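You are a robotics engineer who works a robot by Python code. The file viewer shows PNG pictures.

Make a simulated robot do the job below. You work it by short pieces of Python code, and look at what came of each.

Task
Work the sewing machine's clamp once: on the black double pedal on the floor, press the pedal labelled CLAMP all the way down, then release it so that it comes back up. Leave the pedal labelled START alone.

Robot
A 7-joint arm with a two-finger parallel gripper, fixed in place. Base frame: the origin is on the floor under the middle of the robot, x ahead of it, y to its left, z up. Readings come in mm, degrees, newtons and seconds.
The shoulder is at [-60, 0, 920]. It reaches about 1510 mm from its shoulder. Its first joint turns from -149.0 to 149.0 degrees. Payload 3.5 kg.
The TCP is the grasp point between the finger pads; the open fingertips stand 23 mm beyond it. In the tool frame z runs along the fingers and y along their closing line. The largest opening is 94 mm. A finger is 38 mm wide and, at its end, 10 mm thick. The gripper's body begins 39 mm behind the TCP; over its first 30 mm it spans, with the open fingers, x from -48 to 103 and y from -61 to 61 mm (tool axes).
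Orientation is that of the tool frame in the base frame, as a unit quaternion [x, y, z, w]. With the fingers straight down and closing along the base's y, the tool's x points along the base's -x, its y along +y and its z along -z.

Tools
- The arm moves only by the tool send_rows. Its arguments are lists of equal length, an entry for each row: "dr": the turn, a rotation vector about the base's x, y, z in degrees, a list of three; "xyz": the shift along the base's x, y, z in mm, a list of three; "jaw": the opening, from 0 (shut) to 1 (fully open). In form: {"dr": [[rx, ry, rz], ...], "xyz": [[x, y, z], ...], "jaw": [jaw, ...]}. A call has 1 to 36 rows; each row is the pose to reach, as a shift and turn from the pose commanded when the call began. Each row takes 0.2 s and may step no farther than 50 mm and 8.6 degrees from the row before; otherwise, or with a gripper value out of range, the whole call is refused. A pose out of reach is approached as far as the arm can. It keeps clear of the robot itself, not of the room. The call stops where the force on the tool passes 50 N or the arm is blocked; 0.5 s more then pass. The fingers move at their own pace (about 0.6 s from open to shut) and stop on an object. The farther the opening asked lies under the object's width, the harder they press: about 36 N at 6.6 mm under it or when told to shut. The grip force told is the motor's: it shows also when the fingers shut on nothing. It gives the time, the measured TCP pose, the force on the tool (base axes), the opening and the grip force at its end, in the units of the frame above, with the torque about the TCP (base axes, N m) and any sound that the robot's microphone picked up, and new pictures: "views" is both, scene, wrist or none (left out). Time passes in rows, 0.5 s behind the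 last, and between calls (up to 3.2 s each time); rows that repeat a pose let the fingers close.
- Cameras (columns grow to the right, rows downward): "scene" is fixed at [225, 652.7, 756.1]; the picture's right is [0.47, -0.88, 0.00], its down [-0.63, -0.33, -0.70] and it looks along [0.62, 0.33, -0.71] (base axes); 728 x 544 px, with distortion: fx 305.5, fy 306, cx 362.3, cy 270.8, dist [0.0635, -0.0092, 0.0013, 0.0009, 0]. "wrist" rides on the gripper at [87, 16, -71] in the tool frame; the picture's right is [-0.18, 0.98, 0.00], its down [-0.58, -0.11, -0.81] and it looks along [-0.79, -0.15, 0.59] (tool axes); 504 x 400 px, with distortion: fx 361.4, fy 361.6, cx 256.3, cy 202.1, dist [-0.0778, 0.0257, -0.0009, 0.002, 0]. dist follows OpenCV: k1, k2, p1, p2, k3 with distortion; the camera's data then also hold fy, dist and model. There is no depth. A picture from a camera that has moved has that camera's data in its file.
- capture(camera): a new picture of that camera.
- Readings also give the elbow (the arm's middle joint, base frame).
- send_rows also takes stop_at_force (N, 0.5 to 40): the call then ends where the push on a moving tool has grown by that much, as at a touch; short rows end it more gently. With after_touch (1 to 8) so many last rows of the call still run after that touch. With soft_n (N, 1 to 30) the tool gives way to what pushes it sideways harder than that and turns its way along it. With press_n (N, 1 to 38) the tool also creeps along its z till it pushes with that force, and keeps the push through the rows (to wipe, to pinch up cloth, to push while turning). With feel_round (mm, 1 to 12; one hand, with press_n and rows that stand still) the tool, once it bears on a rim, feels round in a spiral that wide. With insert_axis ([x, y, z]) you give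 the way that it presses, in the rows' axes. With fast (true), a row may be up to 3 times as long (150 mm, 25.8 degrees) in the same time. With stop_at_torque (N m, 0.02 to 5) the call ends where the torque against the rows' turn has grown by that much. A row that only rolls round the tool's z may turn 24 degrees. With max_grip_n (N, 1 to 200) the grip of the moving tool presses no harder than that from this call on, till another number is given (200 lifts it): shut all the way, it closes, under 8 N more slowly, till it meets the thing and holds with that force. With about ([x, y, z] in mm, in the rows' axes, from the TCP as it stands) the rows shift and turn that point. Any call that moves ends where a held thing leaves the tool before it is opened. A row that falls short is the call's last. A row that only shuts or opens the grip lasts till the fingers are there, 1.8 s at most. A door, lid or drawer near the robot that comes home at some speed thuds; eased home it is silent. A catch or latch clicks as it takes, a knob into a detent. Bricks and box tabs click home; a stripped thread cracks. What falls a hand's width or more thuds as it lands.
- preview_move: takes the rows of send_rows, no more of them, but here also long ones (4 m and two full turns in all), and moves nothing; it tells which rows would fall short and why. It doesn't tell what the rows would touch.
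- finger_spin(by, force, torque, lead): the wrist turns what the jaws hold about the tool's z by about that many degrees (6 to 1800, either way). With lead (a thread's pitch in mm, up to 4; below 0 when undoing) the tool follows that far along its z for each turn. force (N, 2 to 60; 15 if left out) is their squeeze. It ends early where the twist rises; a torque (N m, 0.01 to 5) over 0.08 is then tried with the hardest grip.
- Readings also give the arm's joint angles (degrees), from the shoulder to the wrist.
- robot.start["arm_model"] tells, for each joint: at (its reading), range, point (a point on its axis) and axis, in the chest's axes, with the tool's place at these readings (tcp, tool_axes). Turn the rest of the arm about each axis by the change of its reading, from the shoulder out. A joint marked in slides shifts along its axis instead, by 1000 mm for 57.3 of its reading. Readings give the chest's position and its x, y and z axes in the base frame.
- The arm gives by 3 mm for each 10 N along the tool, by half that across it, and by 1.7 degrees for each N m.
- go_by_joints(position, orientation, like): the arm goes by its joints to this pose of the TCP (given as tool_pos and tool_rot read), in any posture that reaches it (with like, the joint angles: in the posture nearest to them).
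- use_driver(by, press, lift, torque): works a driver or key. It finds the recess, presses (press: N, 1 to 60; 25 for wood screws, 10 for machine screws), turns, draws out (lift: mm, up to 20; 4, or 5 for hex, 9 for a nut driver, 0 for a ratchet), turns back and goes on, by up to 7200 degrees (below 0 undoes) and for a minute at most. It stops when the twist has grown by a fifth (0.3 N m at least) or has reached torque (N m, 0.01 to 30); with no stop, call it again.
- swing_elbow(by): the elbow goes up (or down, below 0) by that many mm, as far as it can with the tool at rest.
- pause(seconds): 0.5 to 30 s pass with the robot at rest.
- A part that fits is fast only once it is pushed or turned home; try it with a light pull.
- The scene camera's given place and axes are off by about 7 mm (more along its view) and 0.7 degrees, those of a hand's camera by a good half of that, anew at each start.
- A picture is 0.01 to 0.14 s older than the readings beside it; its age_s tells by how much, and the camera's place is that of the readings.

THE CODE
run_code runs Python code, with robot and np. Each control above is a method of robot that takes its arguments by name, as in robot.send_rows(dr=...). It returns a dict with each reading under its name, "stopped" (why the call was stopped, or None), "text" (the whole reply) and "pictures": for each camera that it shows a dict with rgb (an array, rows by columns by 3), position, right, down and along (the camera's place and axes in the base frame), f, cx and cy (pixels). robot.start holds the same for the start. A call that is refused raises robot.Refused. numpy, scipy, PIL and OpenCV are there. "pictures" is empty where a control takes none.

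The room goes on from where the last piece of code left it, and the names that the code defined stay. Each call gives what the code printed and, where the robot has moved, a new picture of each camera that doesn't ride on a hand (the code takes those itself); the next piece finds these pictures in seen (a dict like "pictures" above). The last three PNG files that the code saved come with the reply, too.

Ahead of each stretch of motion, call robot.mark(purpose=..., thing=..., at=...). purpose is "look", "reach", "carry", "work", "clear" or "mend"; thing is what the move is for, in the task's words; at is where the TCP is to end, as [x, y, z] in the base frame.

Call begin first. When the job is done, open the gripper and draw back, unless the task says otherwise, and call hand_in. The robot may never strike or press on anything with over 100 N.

Request:
begin()

```text
The code runs in /workdir/runs/start0.
t: 0.0
tool_pos: [520.2, 500.2, 274.3]
tool_rot: [0.0, 1.0, -0.001, 0.0]
contact_force: [-0.1, 0.5, -1.0]
torque: [0.0, 0.02, -0.01]
width: 93.9
grasp_force: 0.1
joint angles: [-40.8, 58.4, 10.1, 10.4, 0.0, -58.4, 40.8]
elbow: [455.1, 443.9, 501.1]
chest position: [-59.6, 0.9, 919.2]
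chest axes: [[1.0, 0.0, 0.0003], [0.0, 1.0, -0.001], [-0.0003, 0.001, 1.0]]
at 0 s; pictures: scene
```

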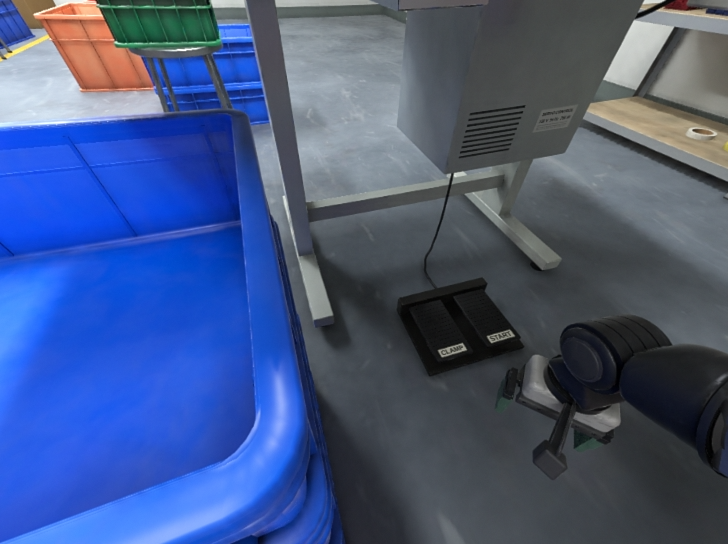

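```python
from PIL import Image
import cv2
print(robot.start.keys())
print(robot.start['arm_model'])
s=robot.capture(camera='scene'); w=robot.capture(camera='wrist')
S=s['pictures']['scene']; W=w['pictures']['wrist']
for P in (S,W):
    print({k:v for k,v in P.items() if k!='rgb'})
Image.fromarray(S['rgb']).crop((370,240,570,400)).resize((1200,960),Image.LANCZOS).save('s_crop.png')
Image.fromarray(S['rgb']).resize((1456,1088),Image.LANCZOS).save('s.png')
Image.fromarray(W['rgb']).resize((1008,800),Image.LANCZOS).save('w.png')
```

```text
dict_keys(['stopped', 'text', 't', 'tool_pos', 'tool_rot', 'contact_force', 'torque', 'width', 'grasp_force', 'joint angles', 'elbow', 'chest position', 'chest axes', 'pictures', 'arm_model'])
{'at': [-40.8, 58.36, 10.12, 10.42, 0.0, -58.36, 40.79], 'range': [[-147.0, 147.0], [38.0, 138.0], [0.0, 23.0], [0.0, 23.0], [-164.0, 164.0], [-115.0, 115.0], [-172.0, 172.0]], 'point': [[0.3, -0.8, -129.1], [0.3, -0.9, 0.9], [384.8, 331.3, -311.9], [514.8, 443.7, -417.7], [514.8, 443.7, -417.7], [579.2, 499.3, -470.1], [579.2, 499.4, -535.1]], 'axis': [[-0.0003, 0.001, -1.0], [0.6534, -0.757, -0.001], [0.6443, 0.5568, -0.5242], [0.6443, 0.5568, -0.5242], [0.6443, 0.5568, -0.5242], [0.6534, -0.757, -0.0009], [-0.0003, 0.001, -1.0]], 'slides': [False, False, True, True, False, False, False], 'tcp': [579.2, 499.5, -642.1], 'tool_axes': [[-1.0, -0.0001, 0.0003], [-0.0001, 1.0, 0.001], [-0.0003, 0.001, -1.0]]}
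{'position': array([225. , 652.7, 756.1]), 'right': array([ 0.4658, -0.8849,  0.    ]), 'down': array([-0.6326, -0.333 , -0.6992]), 'along': array([ 0.6187,  0.3257, -0.7149]), 'f': 305.5, 'cx': 362.3, 'cy': 270.8, 'fy': 306.0, 'dist': array([ 0.0635, -0.0092,  0.0013,  0.0009,  0.    ]), 'model': 'radial', 'age_s': 0.079}
{'position': array([432. , 517.3, 346.9]), 'right': array([ 0.1854,  0.9826, -0.0014]), 'down': array([ 0.5805, -0.1083,  0.807 ]), 'along': array([ 0.7929, -0.1504, -0.5906]), 'f': 361.4, 'cx': 256.3, 'cy': 202.1, 'fy': 361.6, 'dist': array([-0.0778,  0.0257, -0.0009,  0.002 ,  0.    ]), 'model': 'radial', 'age_s': 0.034}
at 0 s; pictures: s_crop.png, s.png, w.png
```

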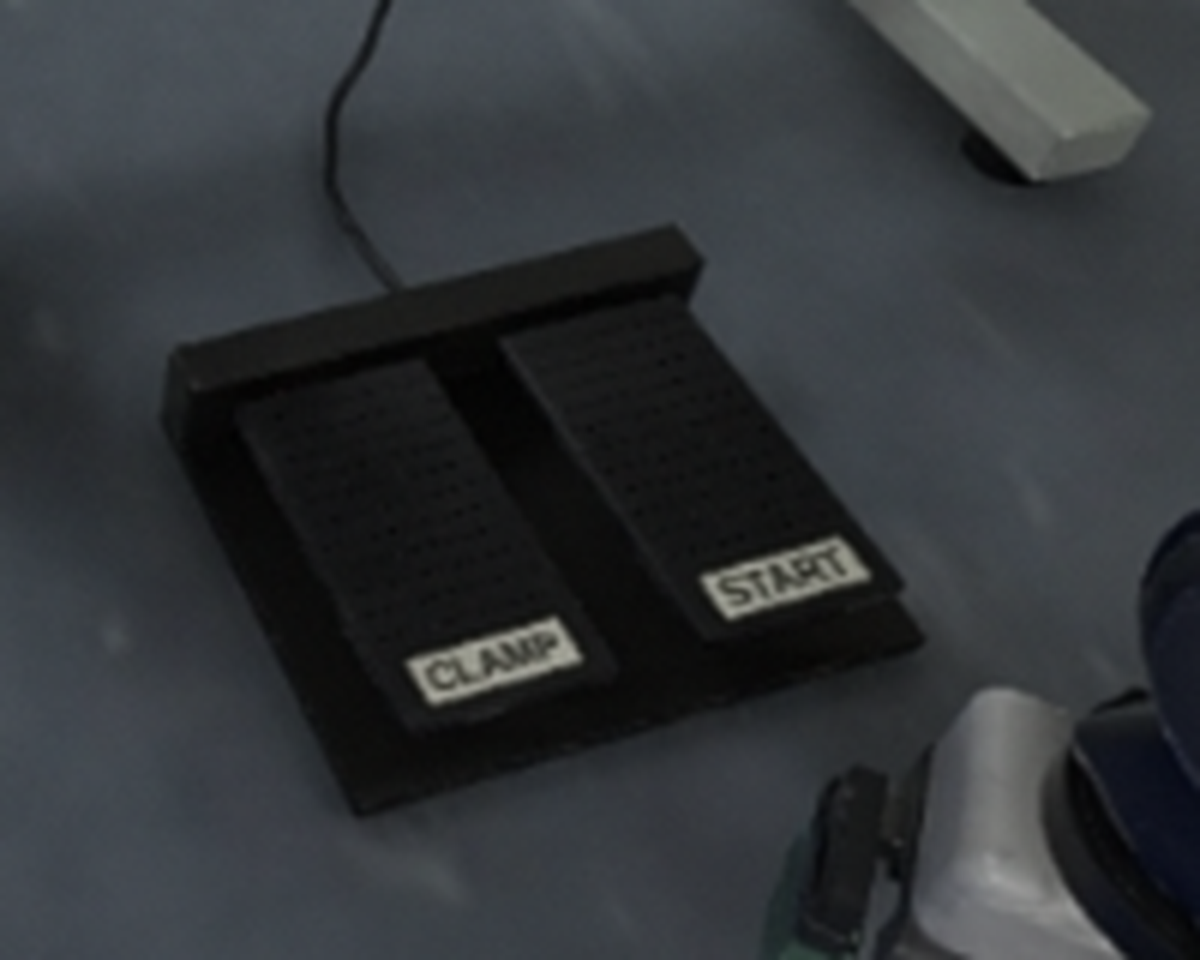

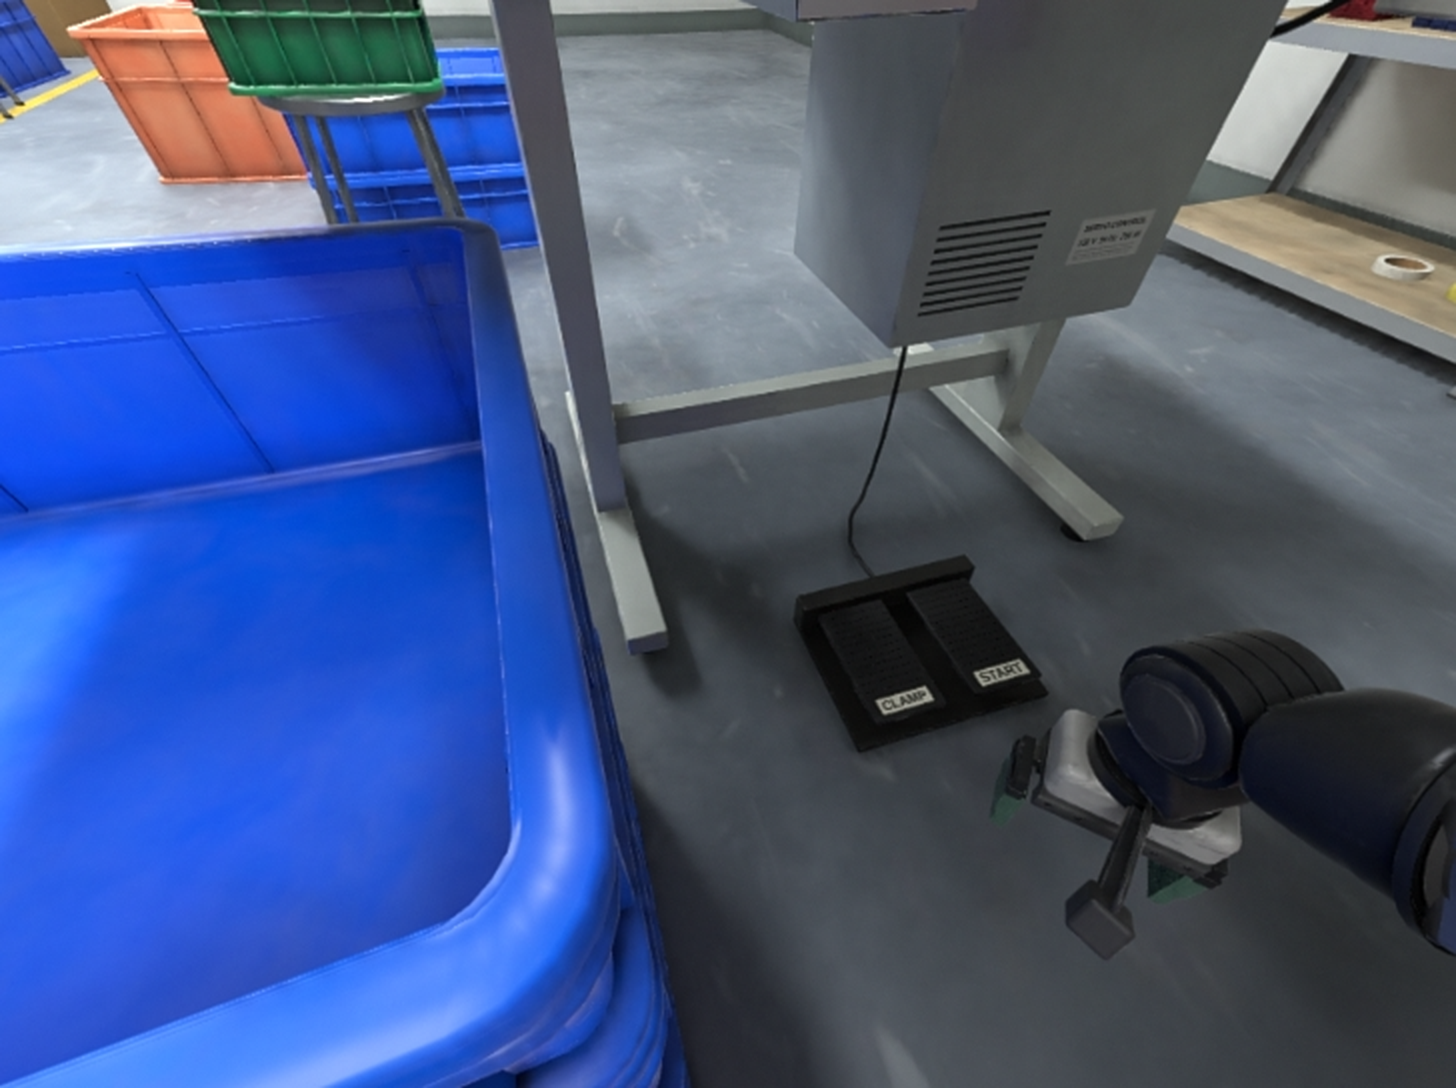

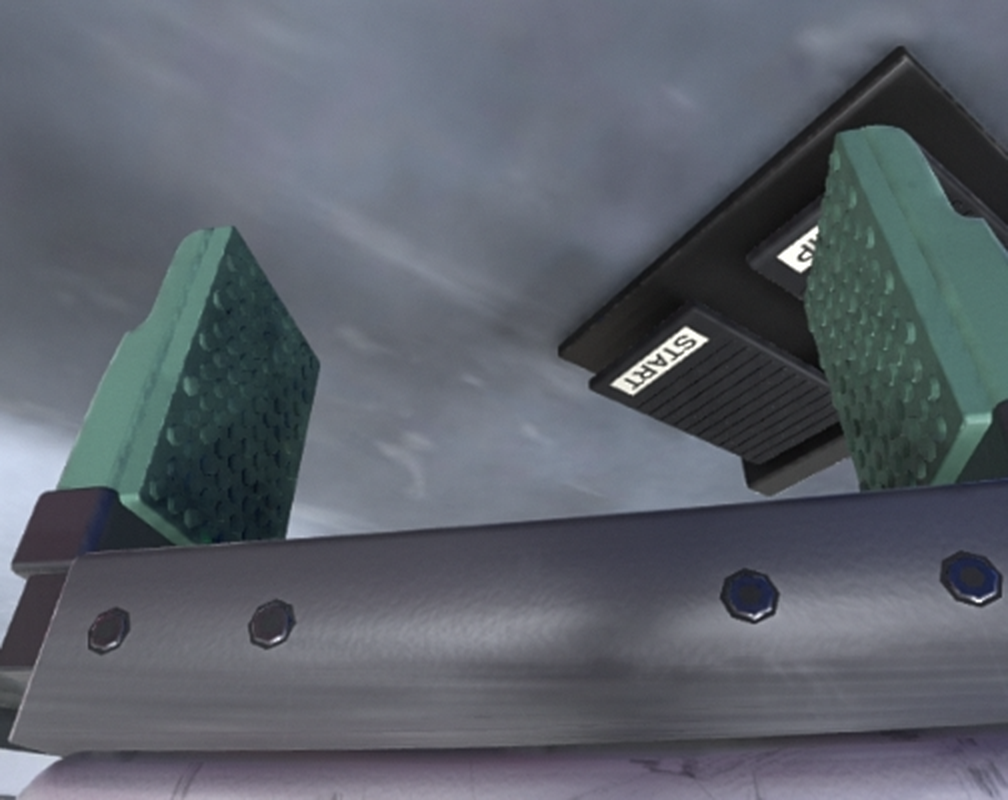

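```python
def ray(P,u,v):
    K=np.array([[P['f'],0,P['cx']],[0,P['fy'],P['cy']],[0,0,1.]])
    n=cv2.undistortPoints(np.array([[[u,v]]],float),K,np.array(P['dist']))[0,0]
    d=n[0]*P['right']+n[1]*P['down']+P['along']
    return np.array(P['position'],float),d/np.linalg.norm(d)
def onz(P,u,v,z):
    o,d=ray(P,u,v); return o+d*(z-o[2])/d[2]
def tri(obs):
    A=np.zeros((3,3));b=np.zeros(3);R=[]
    for P,u,v in obs:
        o,d=ray(P,u,v);M=np.eye(3)-np.outer(d,d);A+=M;b+=M@o;R.append((o,M))
    x=np.linalg.solve(A,b)
    return x,[np.linalg.norm(M@(x-o)) for o,M in R]
def proj(P,X):
    X=np.atleast_2d(X).astype(float)-P['position']
    c=np.c_[X@P['right'],X@P['down'],X@P['along']]
    K=np.array([[P['f'],0,P['cx']],[0,P['fy'],P['cy']],[0,0,1.]])
    return cv2.projectPoints(c,np.zeros(3),np.zeros(3),K,np.array(P['dist']))[0][:,0]
def crop(P,box,k,name,gamma=0.6):
    a=(255*(P['rgb']/255.)**gamma).astype(np.uint8)
    im=Image.fromarray(a).crop(box); im.resize((im.width*k,im.height*k),Image.BICUBIC).save(name)
Ss=[robot.capture(camera='scene')['pictures']['scene']['rgb'].astype(float) for i in range(4)]
S2=dict(S); S2['rgb']=np.mean(Ss,0)
crop(S2,(390,265,530,385),8,'s_crop.png',0.5)
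crop(W,(270,10,504,260),4,'w_crop.png',0.7)
sc=lambda x,y:(370+(x+.5)/6-.5,240+(y+.5)/6-.5)
wc=lambda x,y:((x+.5)/2-.5,(y+.5)/2-.5)
for n,a,b in [('START near-left',(725,621),(687,326)),('START near-right',(872,580),(610,385)),('START far-right',(840,536),(632,396)),('START far-left',(699,575),(708,340)),('CLAMP near right',(583,660),(777,256)),('CLAMP far right',(556,616),(800,273)),('base NL',(357,815),(902,47)),('base NR',(925,640),(559,352))]:
    print(n,tri([(S,*sc(*a)),(W,*wc(*b))]))
```

```text
START near-left (array([747.63107155, 559.20910081,  68.04343831]), [np.float64(2.1716677933457453), np.float64(2.171667793345728)])
START near-right (array([794.74492941, 510.57575922,  69.43897283]), [np.float64(0.42076457418617025), np.float64(0.4207645741860513)])
START far-right (array([817.75615928, 524.13145738,  62.48298708]), [np.float64(0.9842146756076703), np.float64(0.9842146756077507)])
START far-left (array([770.96405562, 572.66445676,  60.68430807]), [np.float64(2.0494051282182943), np.float64(2.0494051282182992)])
CLAMP near right (array([706.01921809, 606.27359188,  62.62018078]), [np.float64(2.942397356525381), np.float64(2.9423973565253023)])
CLAMP far right (array([724.27283365, 621.20237606,  58.89475718]), [np.float64(3.140235562590456), np.float64(3.140235562590285)])
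base NL (array([628.9189586 , 669.39910564,   7.1291194 ]), [np.float64(5.16803141157664), np.float64(5.168031411576889)])
base NR (array([810.02309775, 477.34493656,  25.02009376]), [np.float64(0.28025818387679047), np.float64(0.28025818387680873)])
at 0 s; pictures: s_crop.png, w_crop.png
```

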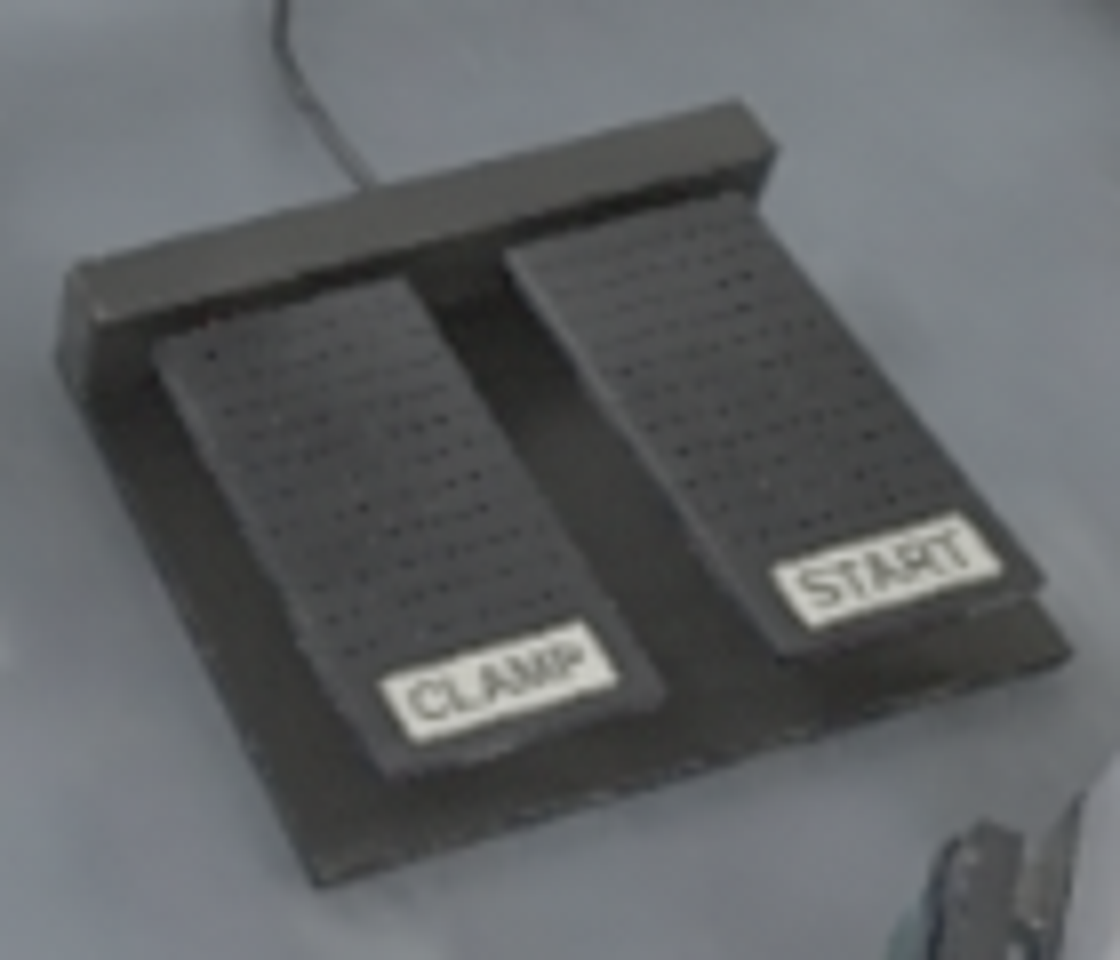

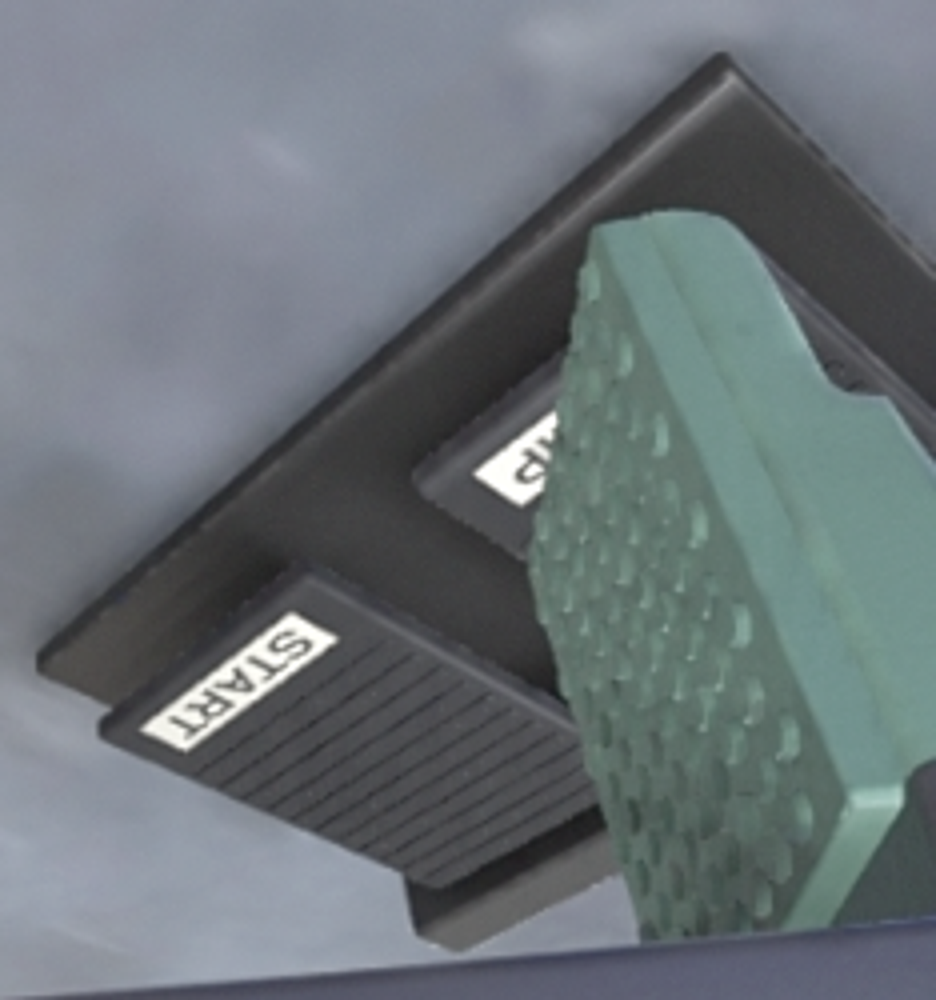

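```python
np.set_printoptions(precision=1,suppress=True)
sc=lambda x,y:(390+(x+.5)/8-.5,265+(y+.5)/8-.5)
wc=lambda x,y:(270+(x+.5)/4-.5,10+(y+.5)/4-.5)
pairs=[('START near-left',(808,629),(293,611)),('START near-right',(1004,571),(141,729)),('START far-right',(961,513),(184,752)),('START far-left',(771,568),(338,638)),('CLAMP near right',(620,683),(472,472)),('CLAMP far right',(583,621),(520,507)),('base NL bottom',(316,890),(724,52)),('base NR top',(1072,652),(39,672)),('START pedal NR',(1047,580),(101,738)),('START pedal NL',(783,650),(303,580)),('START pedal FR',(745,195),(432,888)),('bar near right top',(777,146),(415,932)),('bar far right top',(738,97),(457,952)),('CLAMP pedal NR',(666,697),(420,490))]
for n,a,b in pairs:
    x,e=tri([(S,*sc(*a)),(W,*wc(*b))]);print(n,x,np.array(e))
for z in (0,):
    print('base NL',onz(S,*sc(316,890),z),onz(W,*wc(724,52),z))
    print('base NR',onz(S,*sc(1066,662),z),onz(W,*wc(37,655),z))
for z in (45,55,65):
    print(z,[onz(S,*sc(*p),z) for p in [(378,680),(413,744),(620,683),(583,621)]])
print('feet',onz(S,324,326,20),onz(S,552,268,20))
for z in (250,300,350,400): print('box',z,onz(S,446,173,z),onz(S,565,153,z))
```

```text
START near-left [748.  558.8  67.2] [2. 2.]
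START near-right [797.6 510.3  67. ] [0. 0.]
START far-right [820.  523.9  60.8] [0.8 0.8]
START far-left [770.4 573.   60.4] [1.9 1.9]
CLAMP near right [704.9 605.4  63.4] [3. 3.]
CLAMP far right [724.3 620.9  59.2] [3. 3.]
base NL bottom [628.  669.1   7.2] [5.3 5.3]
base NR top [805.7 478.6  31.4] [0.6 0.6]
START pedal NR [802.2 497.5  65.2] [0.1 0.1]
START pedal NL [742.2 562.9  60.5] [2.6 2.6]
START pedal FR [937.  615.3  52.5] [1.6 1.6]
bar near right top [963.8 610.3  56.5] [1.8 1.8]
bar far right top [982.3 628.7  57.3] [2.1 2.1]
CLAMP pedal NR [704.3 591.6  67.6] [3.5 3.5]
base NL [625.9 669.9   0. ] [638.4 672.7   0. ]
base NR [825.6 472.8   0. ] [833.8 474.7   0. ]
45 [array([678.8, 674.1,  45. ]), array([662.3, 657.5,  45. ]), array([714.5, 605.8,  45. ]), array([731.3, 622. ,  45. ])]
55 [array([672.4, 673.8,  55. ]), array([656.2, 657.5,  55. ]), array([707.6, 606.5,  55. ]), array([724.2, 622.4,  55. ])]
65 [array([666. , 673.5,  65. ]), array([650. , 657.4,  65. ]), array([700.7, 607.1,  65. ]), array([717.1, 622.8,  65. ])]
feet [616.2 982.4  20. ] [1167.8  436.6   20. ]
box 250 [1194.2  848.9  250. ] [1512.4  520.9  250. ]
box 300 [1098.4  829.5  300. ] [1385.3  533.9  300. ]
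box 350 [1002.7  810.1  350. ] [1258.1  546.9  350. ]
box 400 [906.9 790.7 400. ] [1130.9  560.   400. ]
at 0 s; pictures: none, as the robot has not moved
```

```python
p0=np.array(robot.start['tool_pos']); p1=np.array([698,647,122.])
n=13
t=np.arange(1,n+1)/n; s=3*t**2-2*t**3
c=np.array([p1[0]-15,p1[1]-12,215.])
pts=[(1-u)**2*p0+2*u*(1-u)*c+u*u*p1 for u in s]
xyz=[(p-p0).tolist() for p in pts]
dr=[[0,0,float(44*u)] for u in s]
jaw=[float(max(0,1-k/7)) for k in range(1,n+1)]
print(np.linalg.norm(np.diff([p0]+pts,axis=0),axis=1))
pv=robot.preview_move(dr=dr,xyz=xyz,jaw=jaw); print(pv['text'])
```

```text
[ 7.3 19.9 28.9 34.1 35.9 34.9 31.8 27.7 23.1 18.5 13.9  9.   3.2]
every row is in reach
at 0 s; pictures: scene
```

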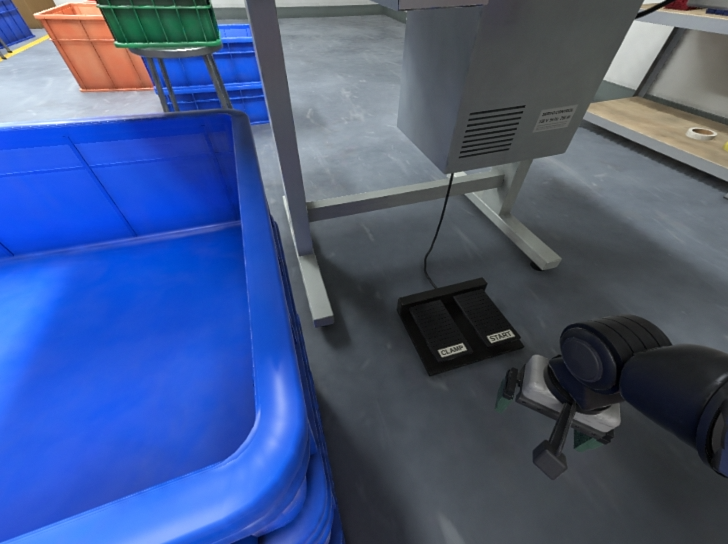

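```python
robot.mark(purpose='reach',thing='pedal labelled CLAMP',at=p1.tolist())
r=robot.send_rows(dr=dr,xyz=xyz,jaw=jaw,views='both'); print(r['text'])
W1=r['pictures']['wrist'];S1=r['pictures']['scene']
crop(W1,(0,0,504,400),2,'w.png',0.8)
crop(S1,(370,240,570,400),5,'s_crop.png',0.6)
```

```text
t: 3.8
tool_pos: [694.7, 648.2, 123.6]
tool_rot: [-0.374, 0.927, -0.001, -0.001]
contact_force: [0.2, -0.8, -0.1]
torque: [0.04, 0.0, 0.0]
width: 0.0
grasp_force: 27.8
joint angles: [-40.6, 58.0, 18.0, 18.3, -0.1, -58.1, -3.3]
elbow: [631.5, 592.2, 348.6]
joints allow a turn about the tool's z of: [170.0, -160.0]
chest position: [-59.5, 1.2, 919.2]
chest axes: [[1.0, 0.0, 0.0002], [0.0, 1.0, -0.0013], [-0.0002, 0.0013, 1.0]]
at 4 s; pictures: scene, w.png, s_crop.png
```

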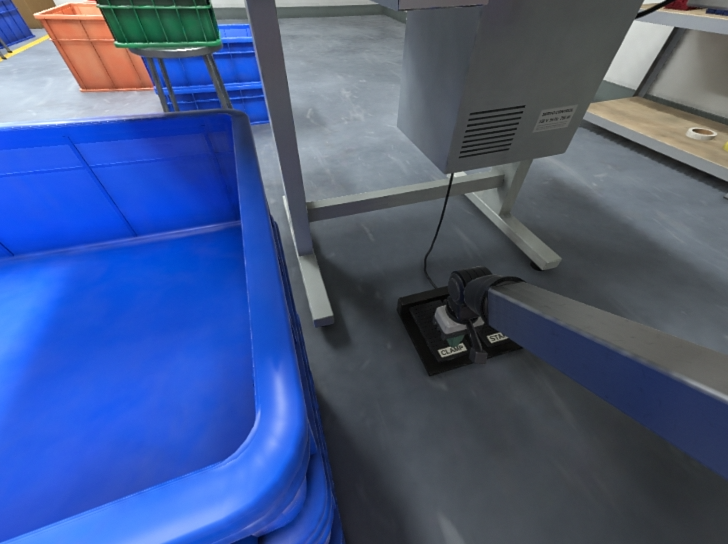

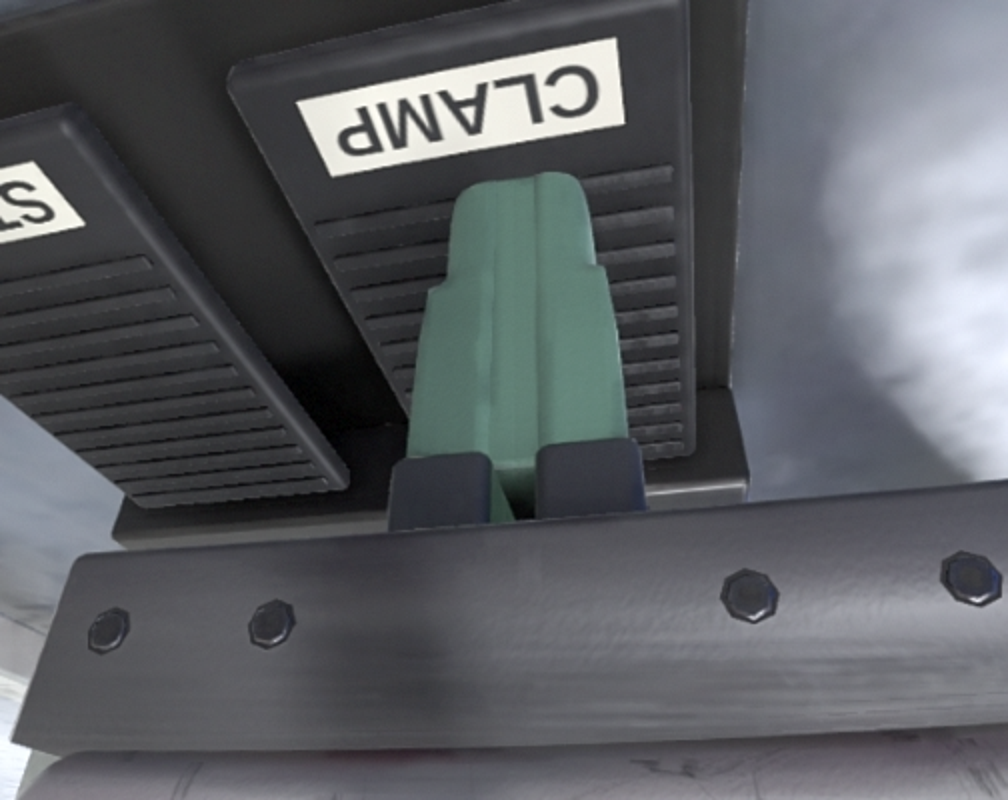

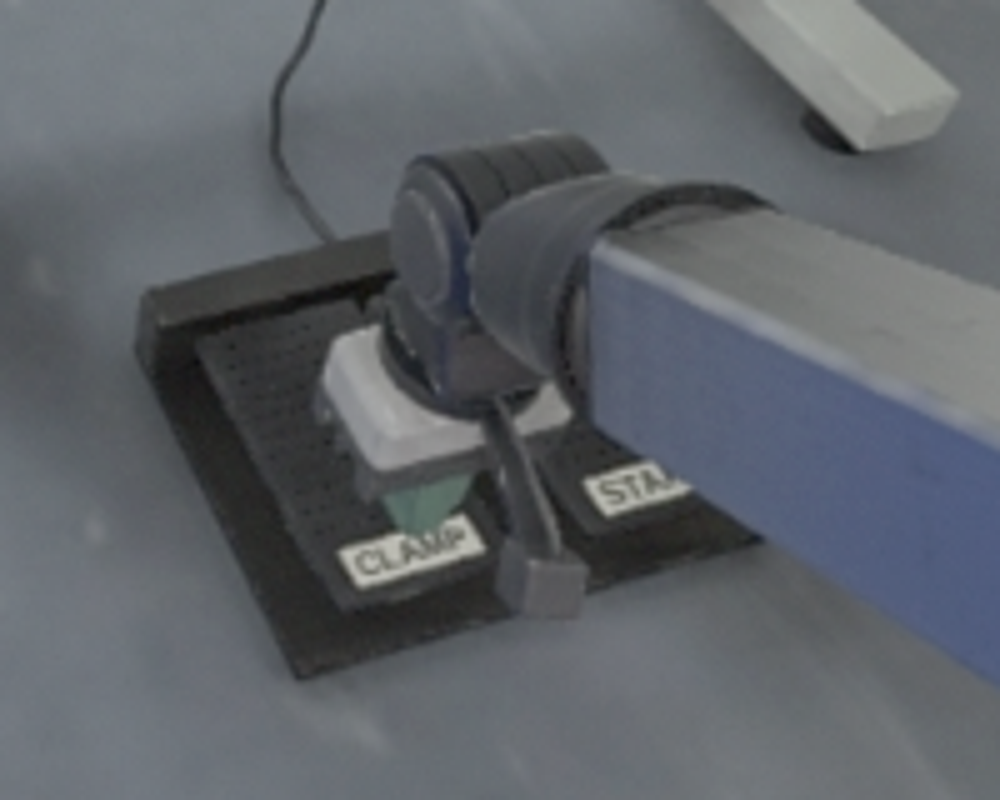

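```python
w2=lambda x,y:((x+.5)/2-.5,(y+.5)/2-.5)
for n_,a,b in [('CLAMP NR',(472,472),(296,101)),('CLAMP FR',(520,507),(331,177)),('START NL',(293,611),(34,161)),('START FL',(338,638),(85,225)),('START pedal FR',(432,888),(140,507))]:
    x,e=tri([(W,*wc(*a)),(W1,*w2(*b))]);print(n_,x,np.array(e))
for n_,a,b in [('CLAMP NR',(620,683),(296,101)),('CLAMP FR',(583,621),(331,177)),('CLAMP NL',(413,744),(617,37)),('CLAMP FL',(378,680),(625,124))]:
    x,e=tri([(S,*sc(*a)),(W1,*w2(*b))]);print(n_,x,np.array(e),onz(W1,*w2(*b),58))
print(W1['position'])
```

```text
CLAMP NR [711.4 605.1  60.5] [0.1 0.1]
CLAMP FR [720.3 617.3  66.6] [0. 0.]
START NL [760.  558.9  57.8] [0.6 0.6]
START FL [772.5 572.1  59.2] [0.9 0.9]
START pedal FR [942.1 613.9  49. ] [1.9 1.9]
CLAMP NR [723.6 605.6  37.1] [3. 3.] [713.1 605.1  58. ]
CLAMP FR [736.4 621.2  41.8] [2.4 2.4] [726.8 618.5  58. ]
CLAMP NL [672.2 659.2  33.8] [3. 3.] [666.8 652.   58. ]
CLAMP FL [688.1 675.3  34.5] [2.4 2.4] [680.3 665.4  58. ]
[621.3 599.  195. ]
at 4 s; pictures: none, as the robot has not moved
```

```python
robot.mark(purpose='reach',thing='pedal labelled CLAMP',at=[704,643,80])
n=14
xyz=[[9*min(1,k/6),-5*min(1,k/6),-4.5*k] for k in range(1,n+1)]
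r=robot.send_rows(dr=[[0,0,0]]*n,xyz=xyz,jaw=[0]*n,stop_at_force=3,views='both'); print(r['text'])
W2=r['pictures']['wrist'];S2=r['pictures']['scene']
crop(W2,(0,0,504,400),2,'w.png',0.8)
crop(S2,(370,240,570,400),5,'s_crop.png',0.6)
```

```text
t: 7.0
tool_pos: [705.8, 640.1, 72.8]
tool_rot: [-0.374, 0.927, -0.001, -0.001]
contact_force: [-0.9, -0.6, 1.3]
torque: [0.01, -0.02, 0.0]
width: 0.0
grasp_force: 28.0
joint angles: [-39.9, 56.0, 18.9, 19.2, -0.1, -56.1, -3.9]
elbow: [643.6, 587.0, 301.0]
joints allow a turn about the tool's z of: [170.0, -160.0]
chest position: [-59.5, 1.1, 919.2]
chest axes: [[1.0, 0.0, 0.0003], [0.0, 1.0, -0.0012], [-0.0003, 0.0012, 1.0]]
stopped in row 13: the force on the tool changed by as much as was asked; the commanded pose now lies on the row's line, as far along as the tool got
at 7 s; pictures: scene, w.png, s_crop.png
```

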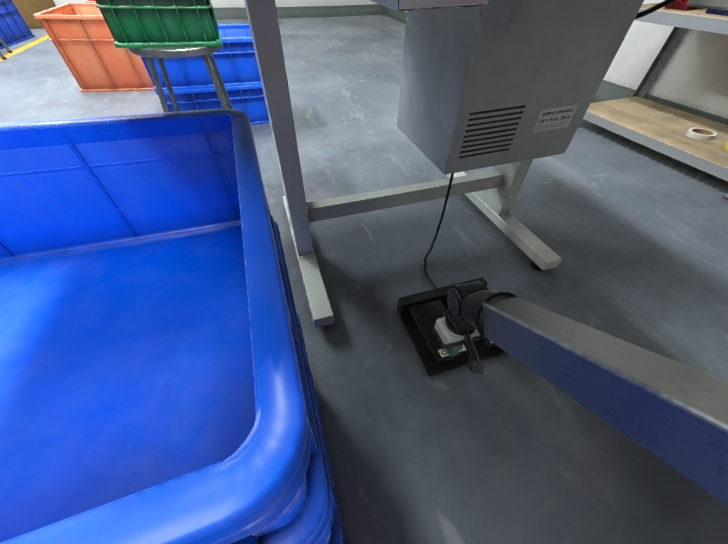

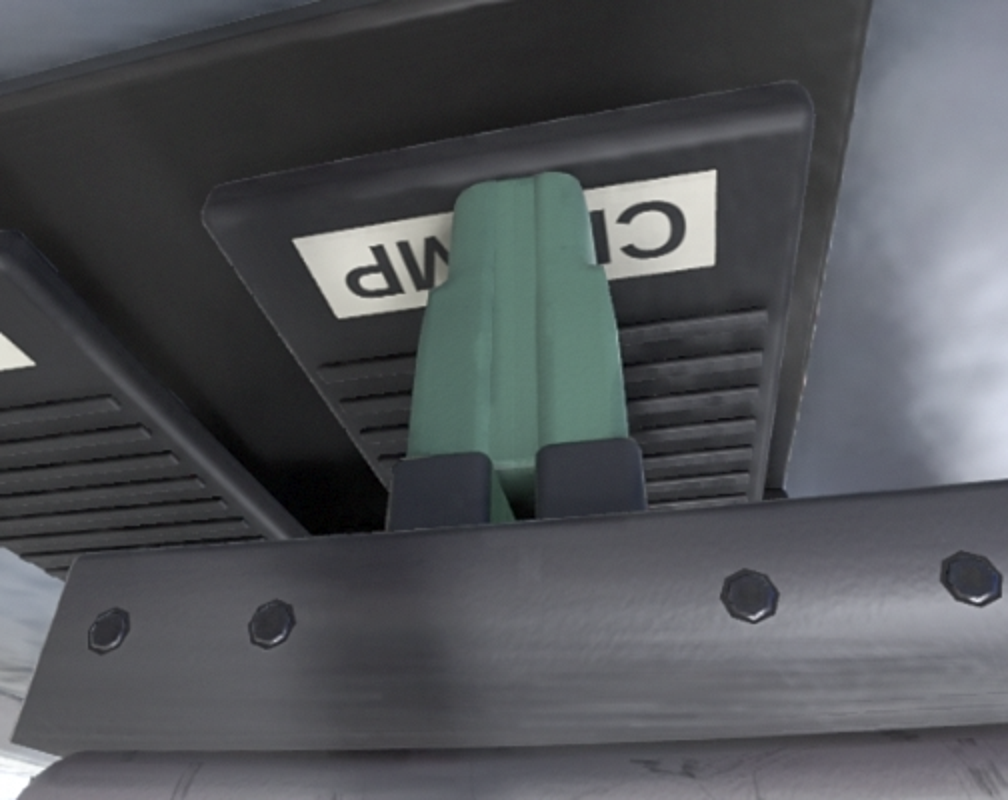

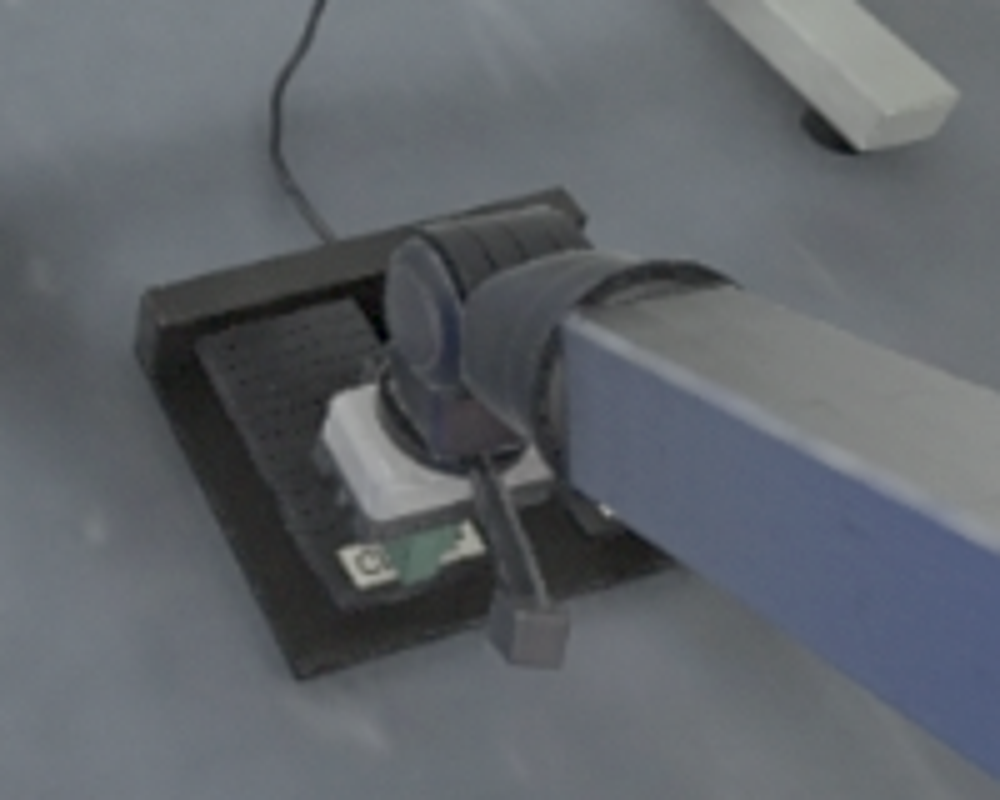

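```python
robot.mark(purpose='work',thing='pedal labelled CLAMP',at=[706,640,50])
n=12
r=robot.send_rows(dr=[[0,0,0]]*n,xyz=[[0,0,0]]*n,jaw=[0]*n,press_n=28,views='both'); print(r['text'])
W3=r['pictures']['wrist'];S3=r['pictures']['scene']
crop(W3,(0,0,504,400),2,'w.png',0.8)
crop(S3,(370,240,570,400),5,'s_crop.png',0.6)
```

```text
t: 9.6
tool_pos: [704.8, 641.5, 53.3]
tool_rot: [-0.374, 0.927, 0.002, 0.008]
contact_force: [0.3, -0.6, 27.0]
mean force: [-1.0, -0.5, 16.21]
torque: [0.34, -0.35, -0.01]
width: 0.0
grasp_force: 27.7
joint angles: [-40.0, 55.1, 19.2, 19.4, 0.0, -54.2, -4.0]
elbow: [641.7, 589.8, 284.0]
joints allow a turn about the tool's z of: [170.0, -160.0]
chest position: [-61.1, 0.5, 920.3]
chest axes: [[1.0, 0.0, 0.0008], [0.0, 1.0, -0.0003], [-0.0008, 0.0003, 1.0]]
heard: click
at 10 s; pictures: scene, w.png, s_crop.png
```

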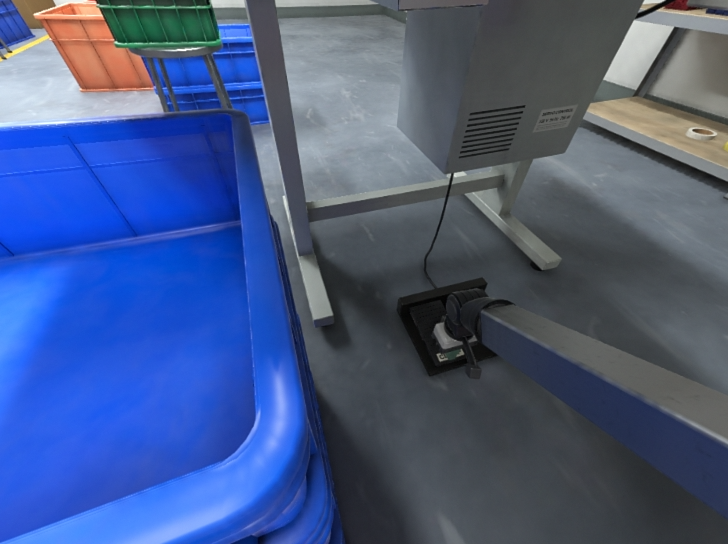

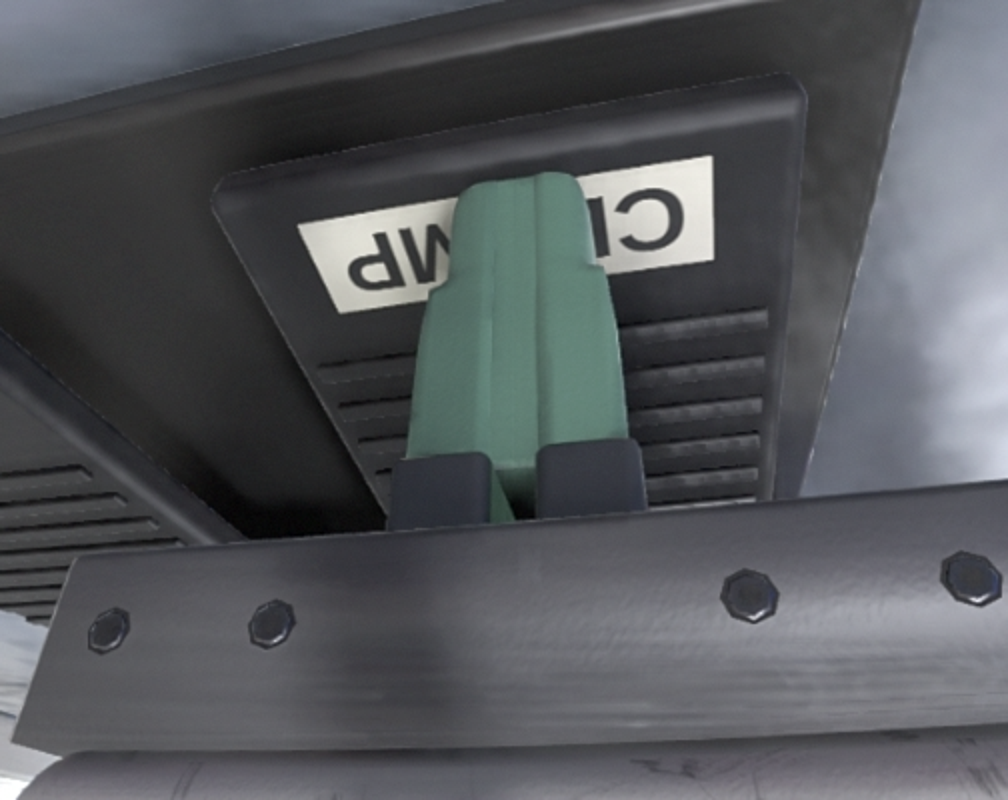

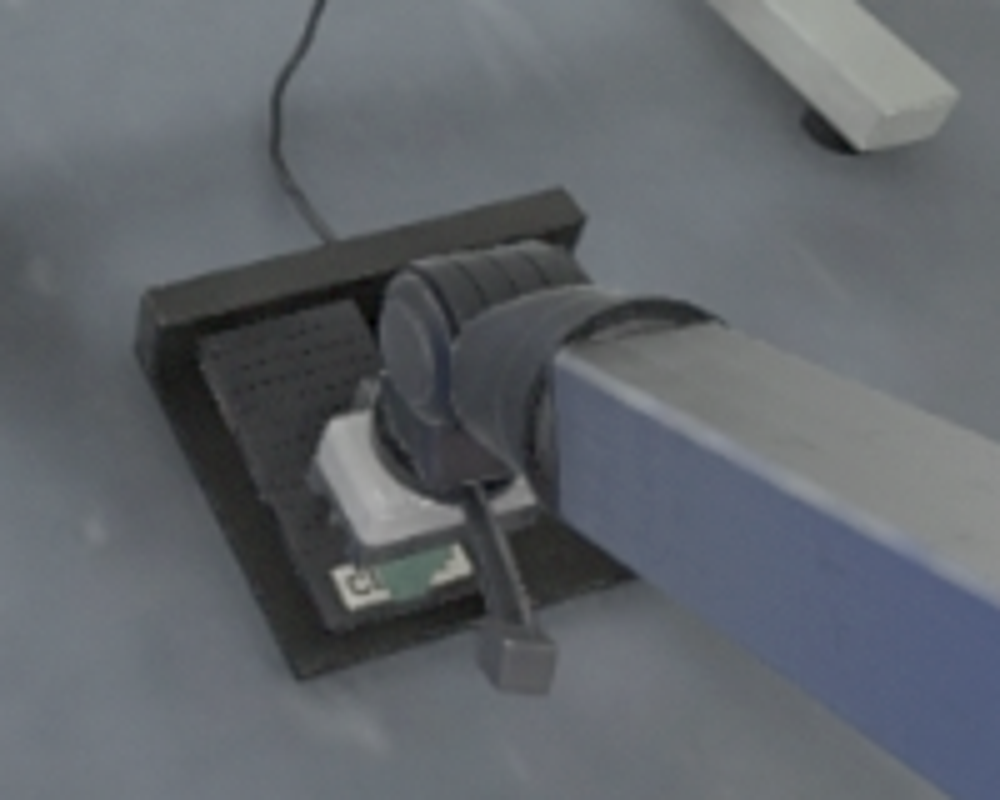

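```python
robot.mark(purpose='work',thing='pedal labelled CLAMP',at=[705,641,52])
n=6
r=robot.send_rows(dr=[[0,0,0]]*n,xyz=[[0,0,0]]*n,jaw=[0]*n,press_n=37,views='both'); print(r['text'])
W4=r['pictures']['wrist'];S4=r['pictures']['scene']
crop(W4,(0,0,504,400),2,'w.png',0.8)
crop(S4,(370,240,570,400),5,'s_crop.png',0.6)
```

```text
t: 11.1
tool_pos: [704.7, 641.3, 53.1]
tool_rot: [-0.374, 0.927, 0.004, 0.011]
contact_force: [-1.4, 2.3, 34.3]
mean force: [-1.92, 0.26, 35.35]
torque: [0.5, -0.41, 0.03]
width: 0.0
grasp_force: 27.7
joint angles: [-39.9, 55.1, 19.1, 19.4, 0.1, -53.7, -4.0]
elbow: [641.3, 584.1, 283.6]
joints allow a turn about the tool's z of: [170.0, -160.0]
chest position: [-61.3, 0.2, 920.3]
chest axes: [[1.0, 0.0, 0.001], [0.0, 1.0, 0.0], [-0.001, 0.0, 1.0]]
at 11 s; pictures: scene, w.png, s_crop.png
```

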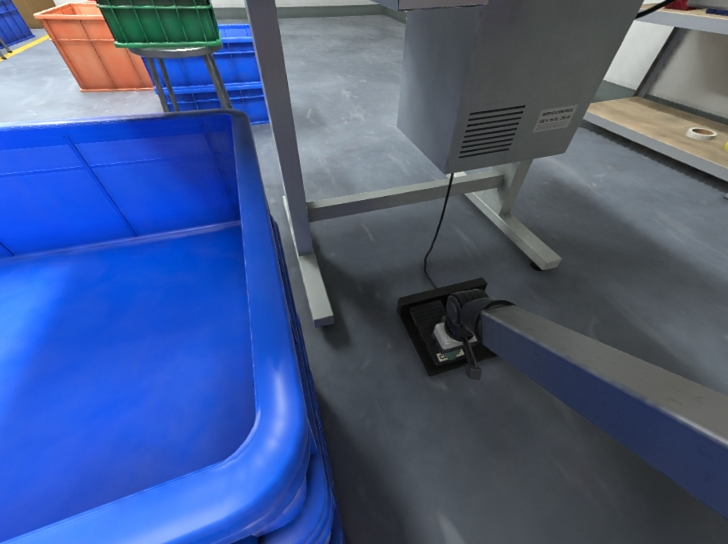

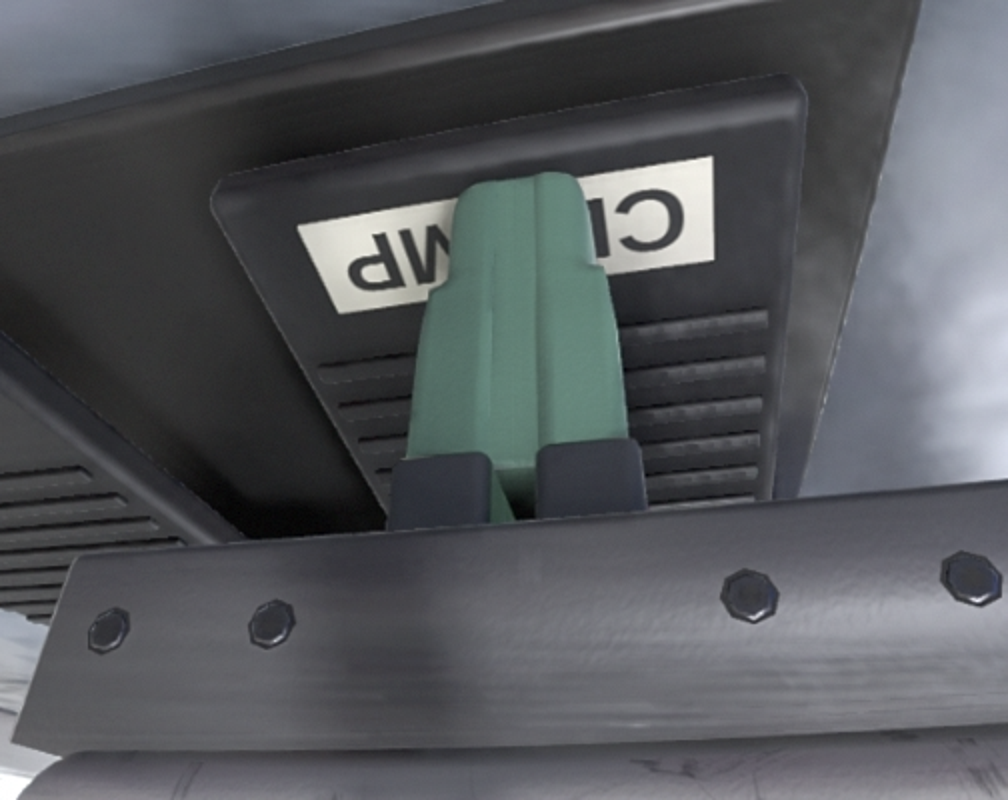

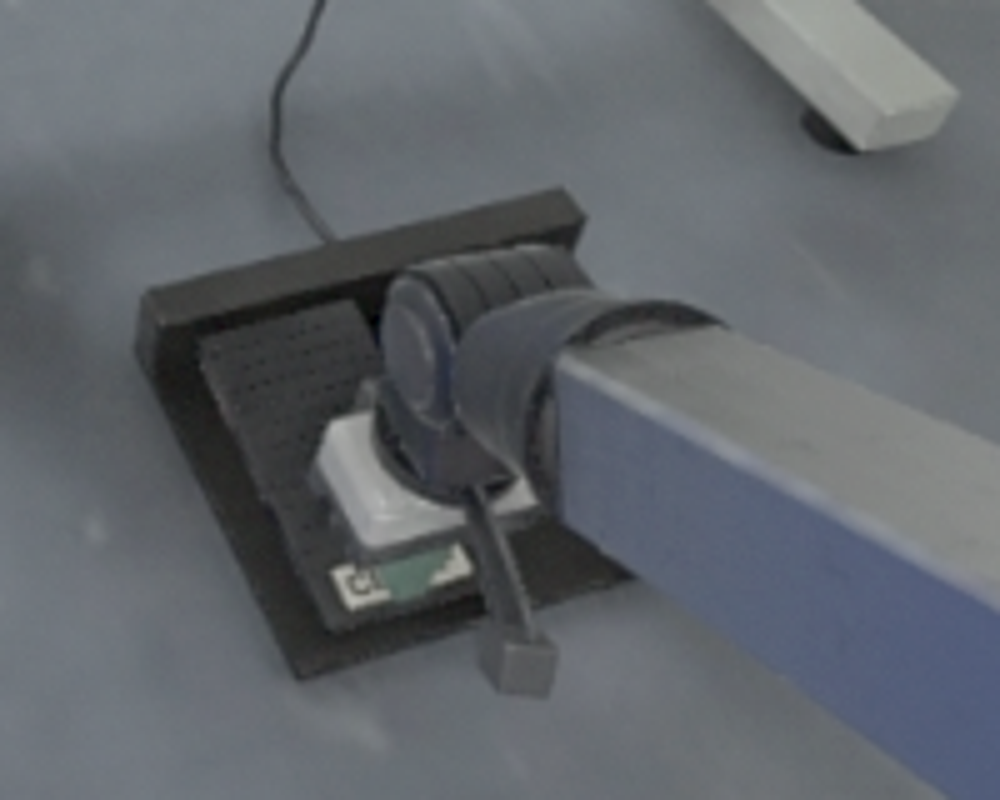

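```python
xyz=[[0,0,6],[0,0,16],[0,0,29],[0,0,46],[-3,-3,69],[-13,-11,97],[-31,-27,125],[-56,-48,150],[-84,-72,172],[-111,-95,190],[-133,-114,204],[-148,-127,213],[-154,-132,217]]
jaw=[0,0,0,0,0,0,0.2,0.45,0.7,0.9,1,1,1]
robot.mark(purpose='clear',thing='pedal labelled CLAMP',at=[551,509,260])
r=robot.send_rows(dr=[[0,0,0]]*len(xyz),xyz=xyz,jaw=jaw,views='both'); print(r['text'])
W5=r['pictures']['wrist'];S5=r['pictures']['scene']
crop(W5,(0,0,504,400),2,'w.png',0.8)
crop(S5,(390,265,530,385),8,'s_crop.png',0.5)
for P in (S,S4,S5):
    g=P['rgb'].mean(2); out=[]
    for x0,y0,x1,y1 in [(432,338,472,366),(483,325,518,348)]:
        yy,xx=np.nonzero(g[y0:y1,x0:x1]>100); out.append((round(xx.mean()+x0,2),round(yy.mean()+y0,2)) if len(xx) else None)
    print(out)
```

```text
t: 14.0
tool_pos: [550.1, 508.0, 253.6]
tool_rot: [-0.374, 0.928, -0.002, 0.002]
contact_force: [0.5, -0.2, -0.3]
torque: [0.0, 0.06, -0.01]
width: 94.3
grasp_force: 0.0
joint angles: [-39.7, 58.2, 11.2, 11.4, -0.1, -58.0, -4.2]
elbow: [483.1, 454.0, 480.8]
joints allow a turn about the tool's z of: [170.0, -160.0]
chest position: [-60.2, 0.7, 918.7]
chest axes: [[1.0, 0.0, 0.0003], [0.0, 1.0, -0.001], [-0.0003, 0.001, 1.0]]
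[(np.float64(451.87), np.float64(349.83)), (np.float64(500.22), np.float64(335.92))]
[(np.float64(446.93), np.float64(345.83)), None]
[(np.float64(451.8), np.float64(349.86)), (np.float64(500.09), np.float64(335.95))]
at 14 s; pictures: scene, w.png, s_crop.png
```

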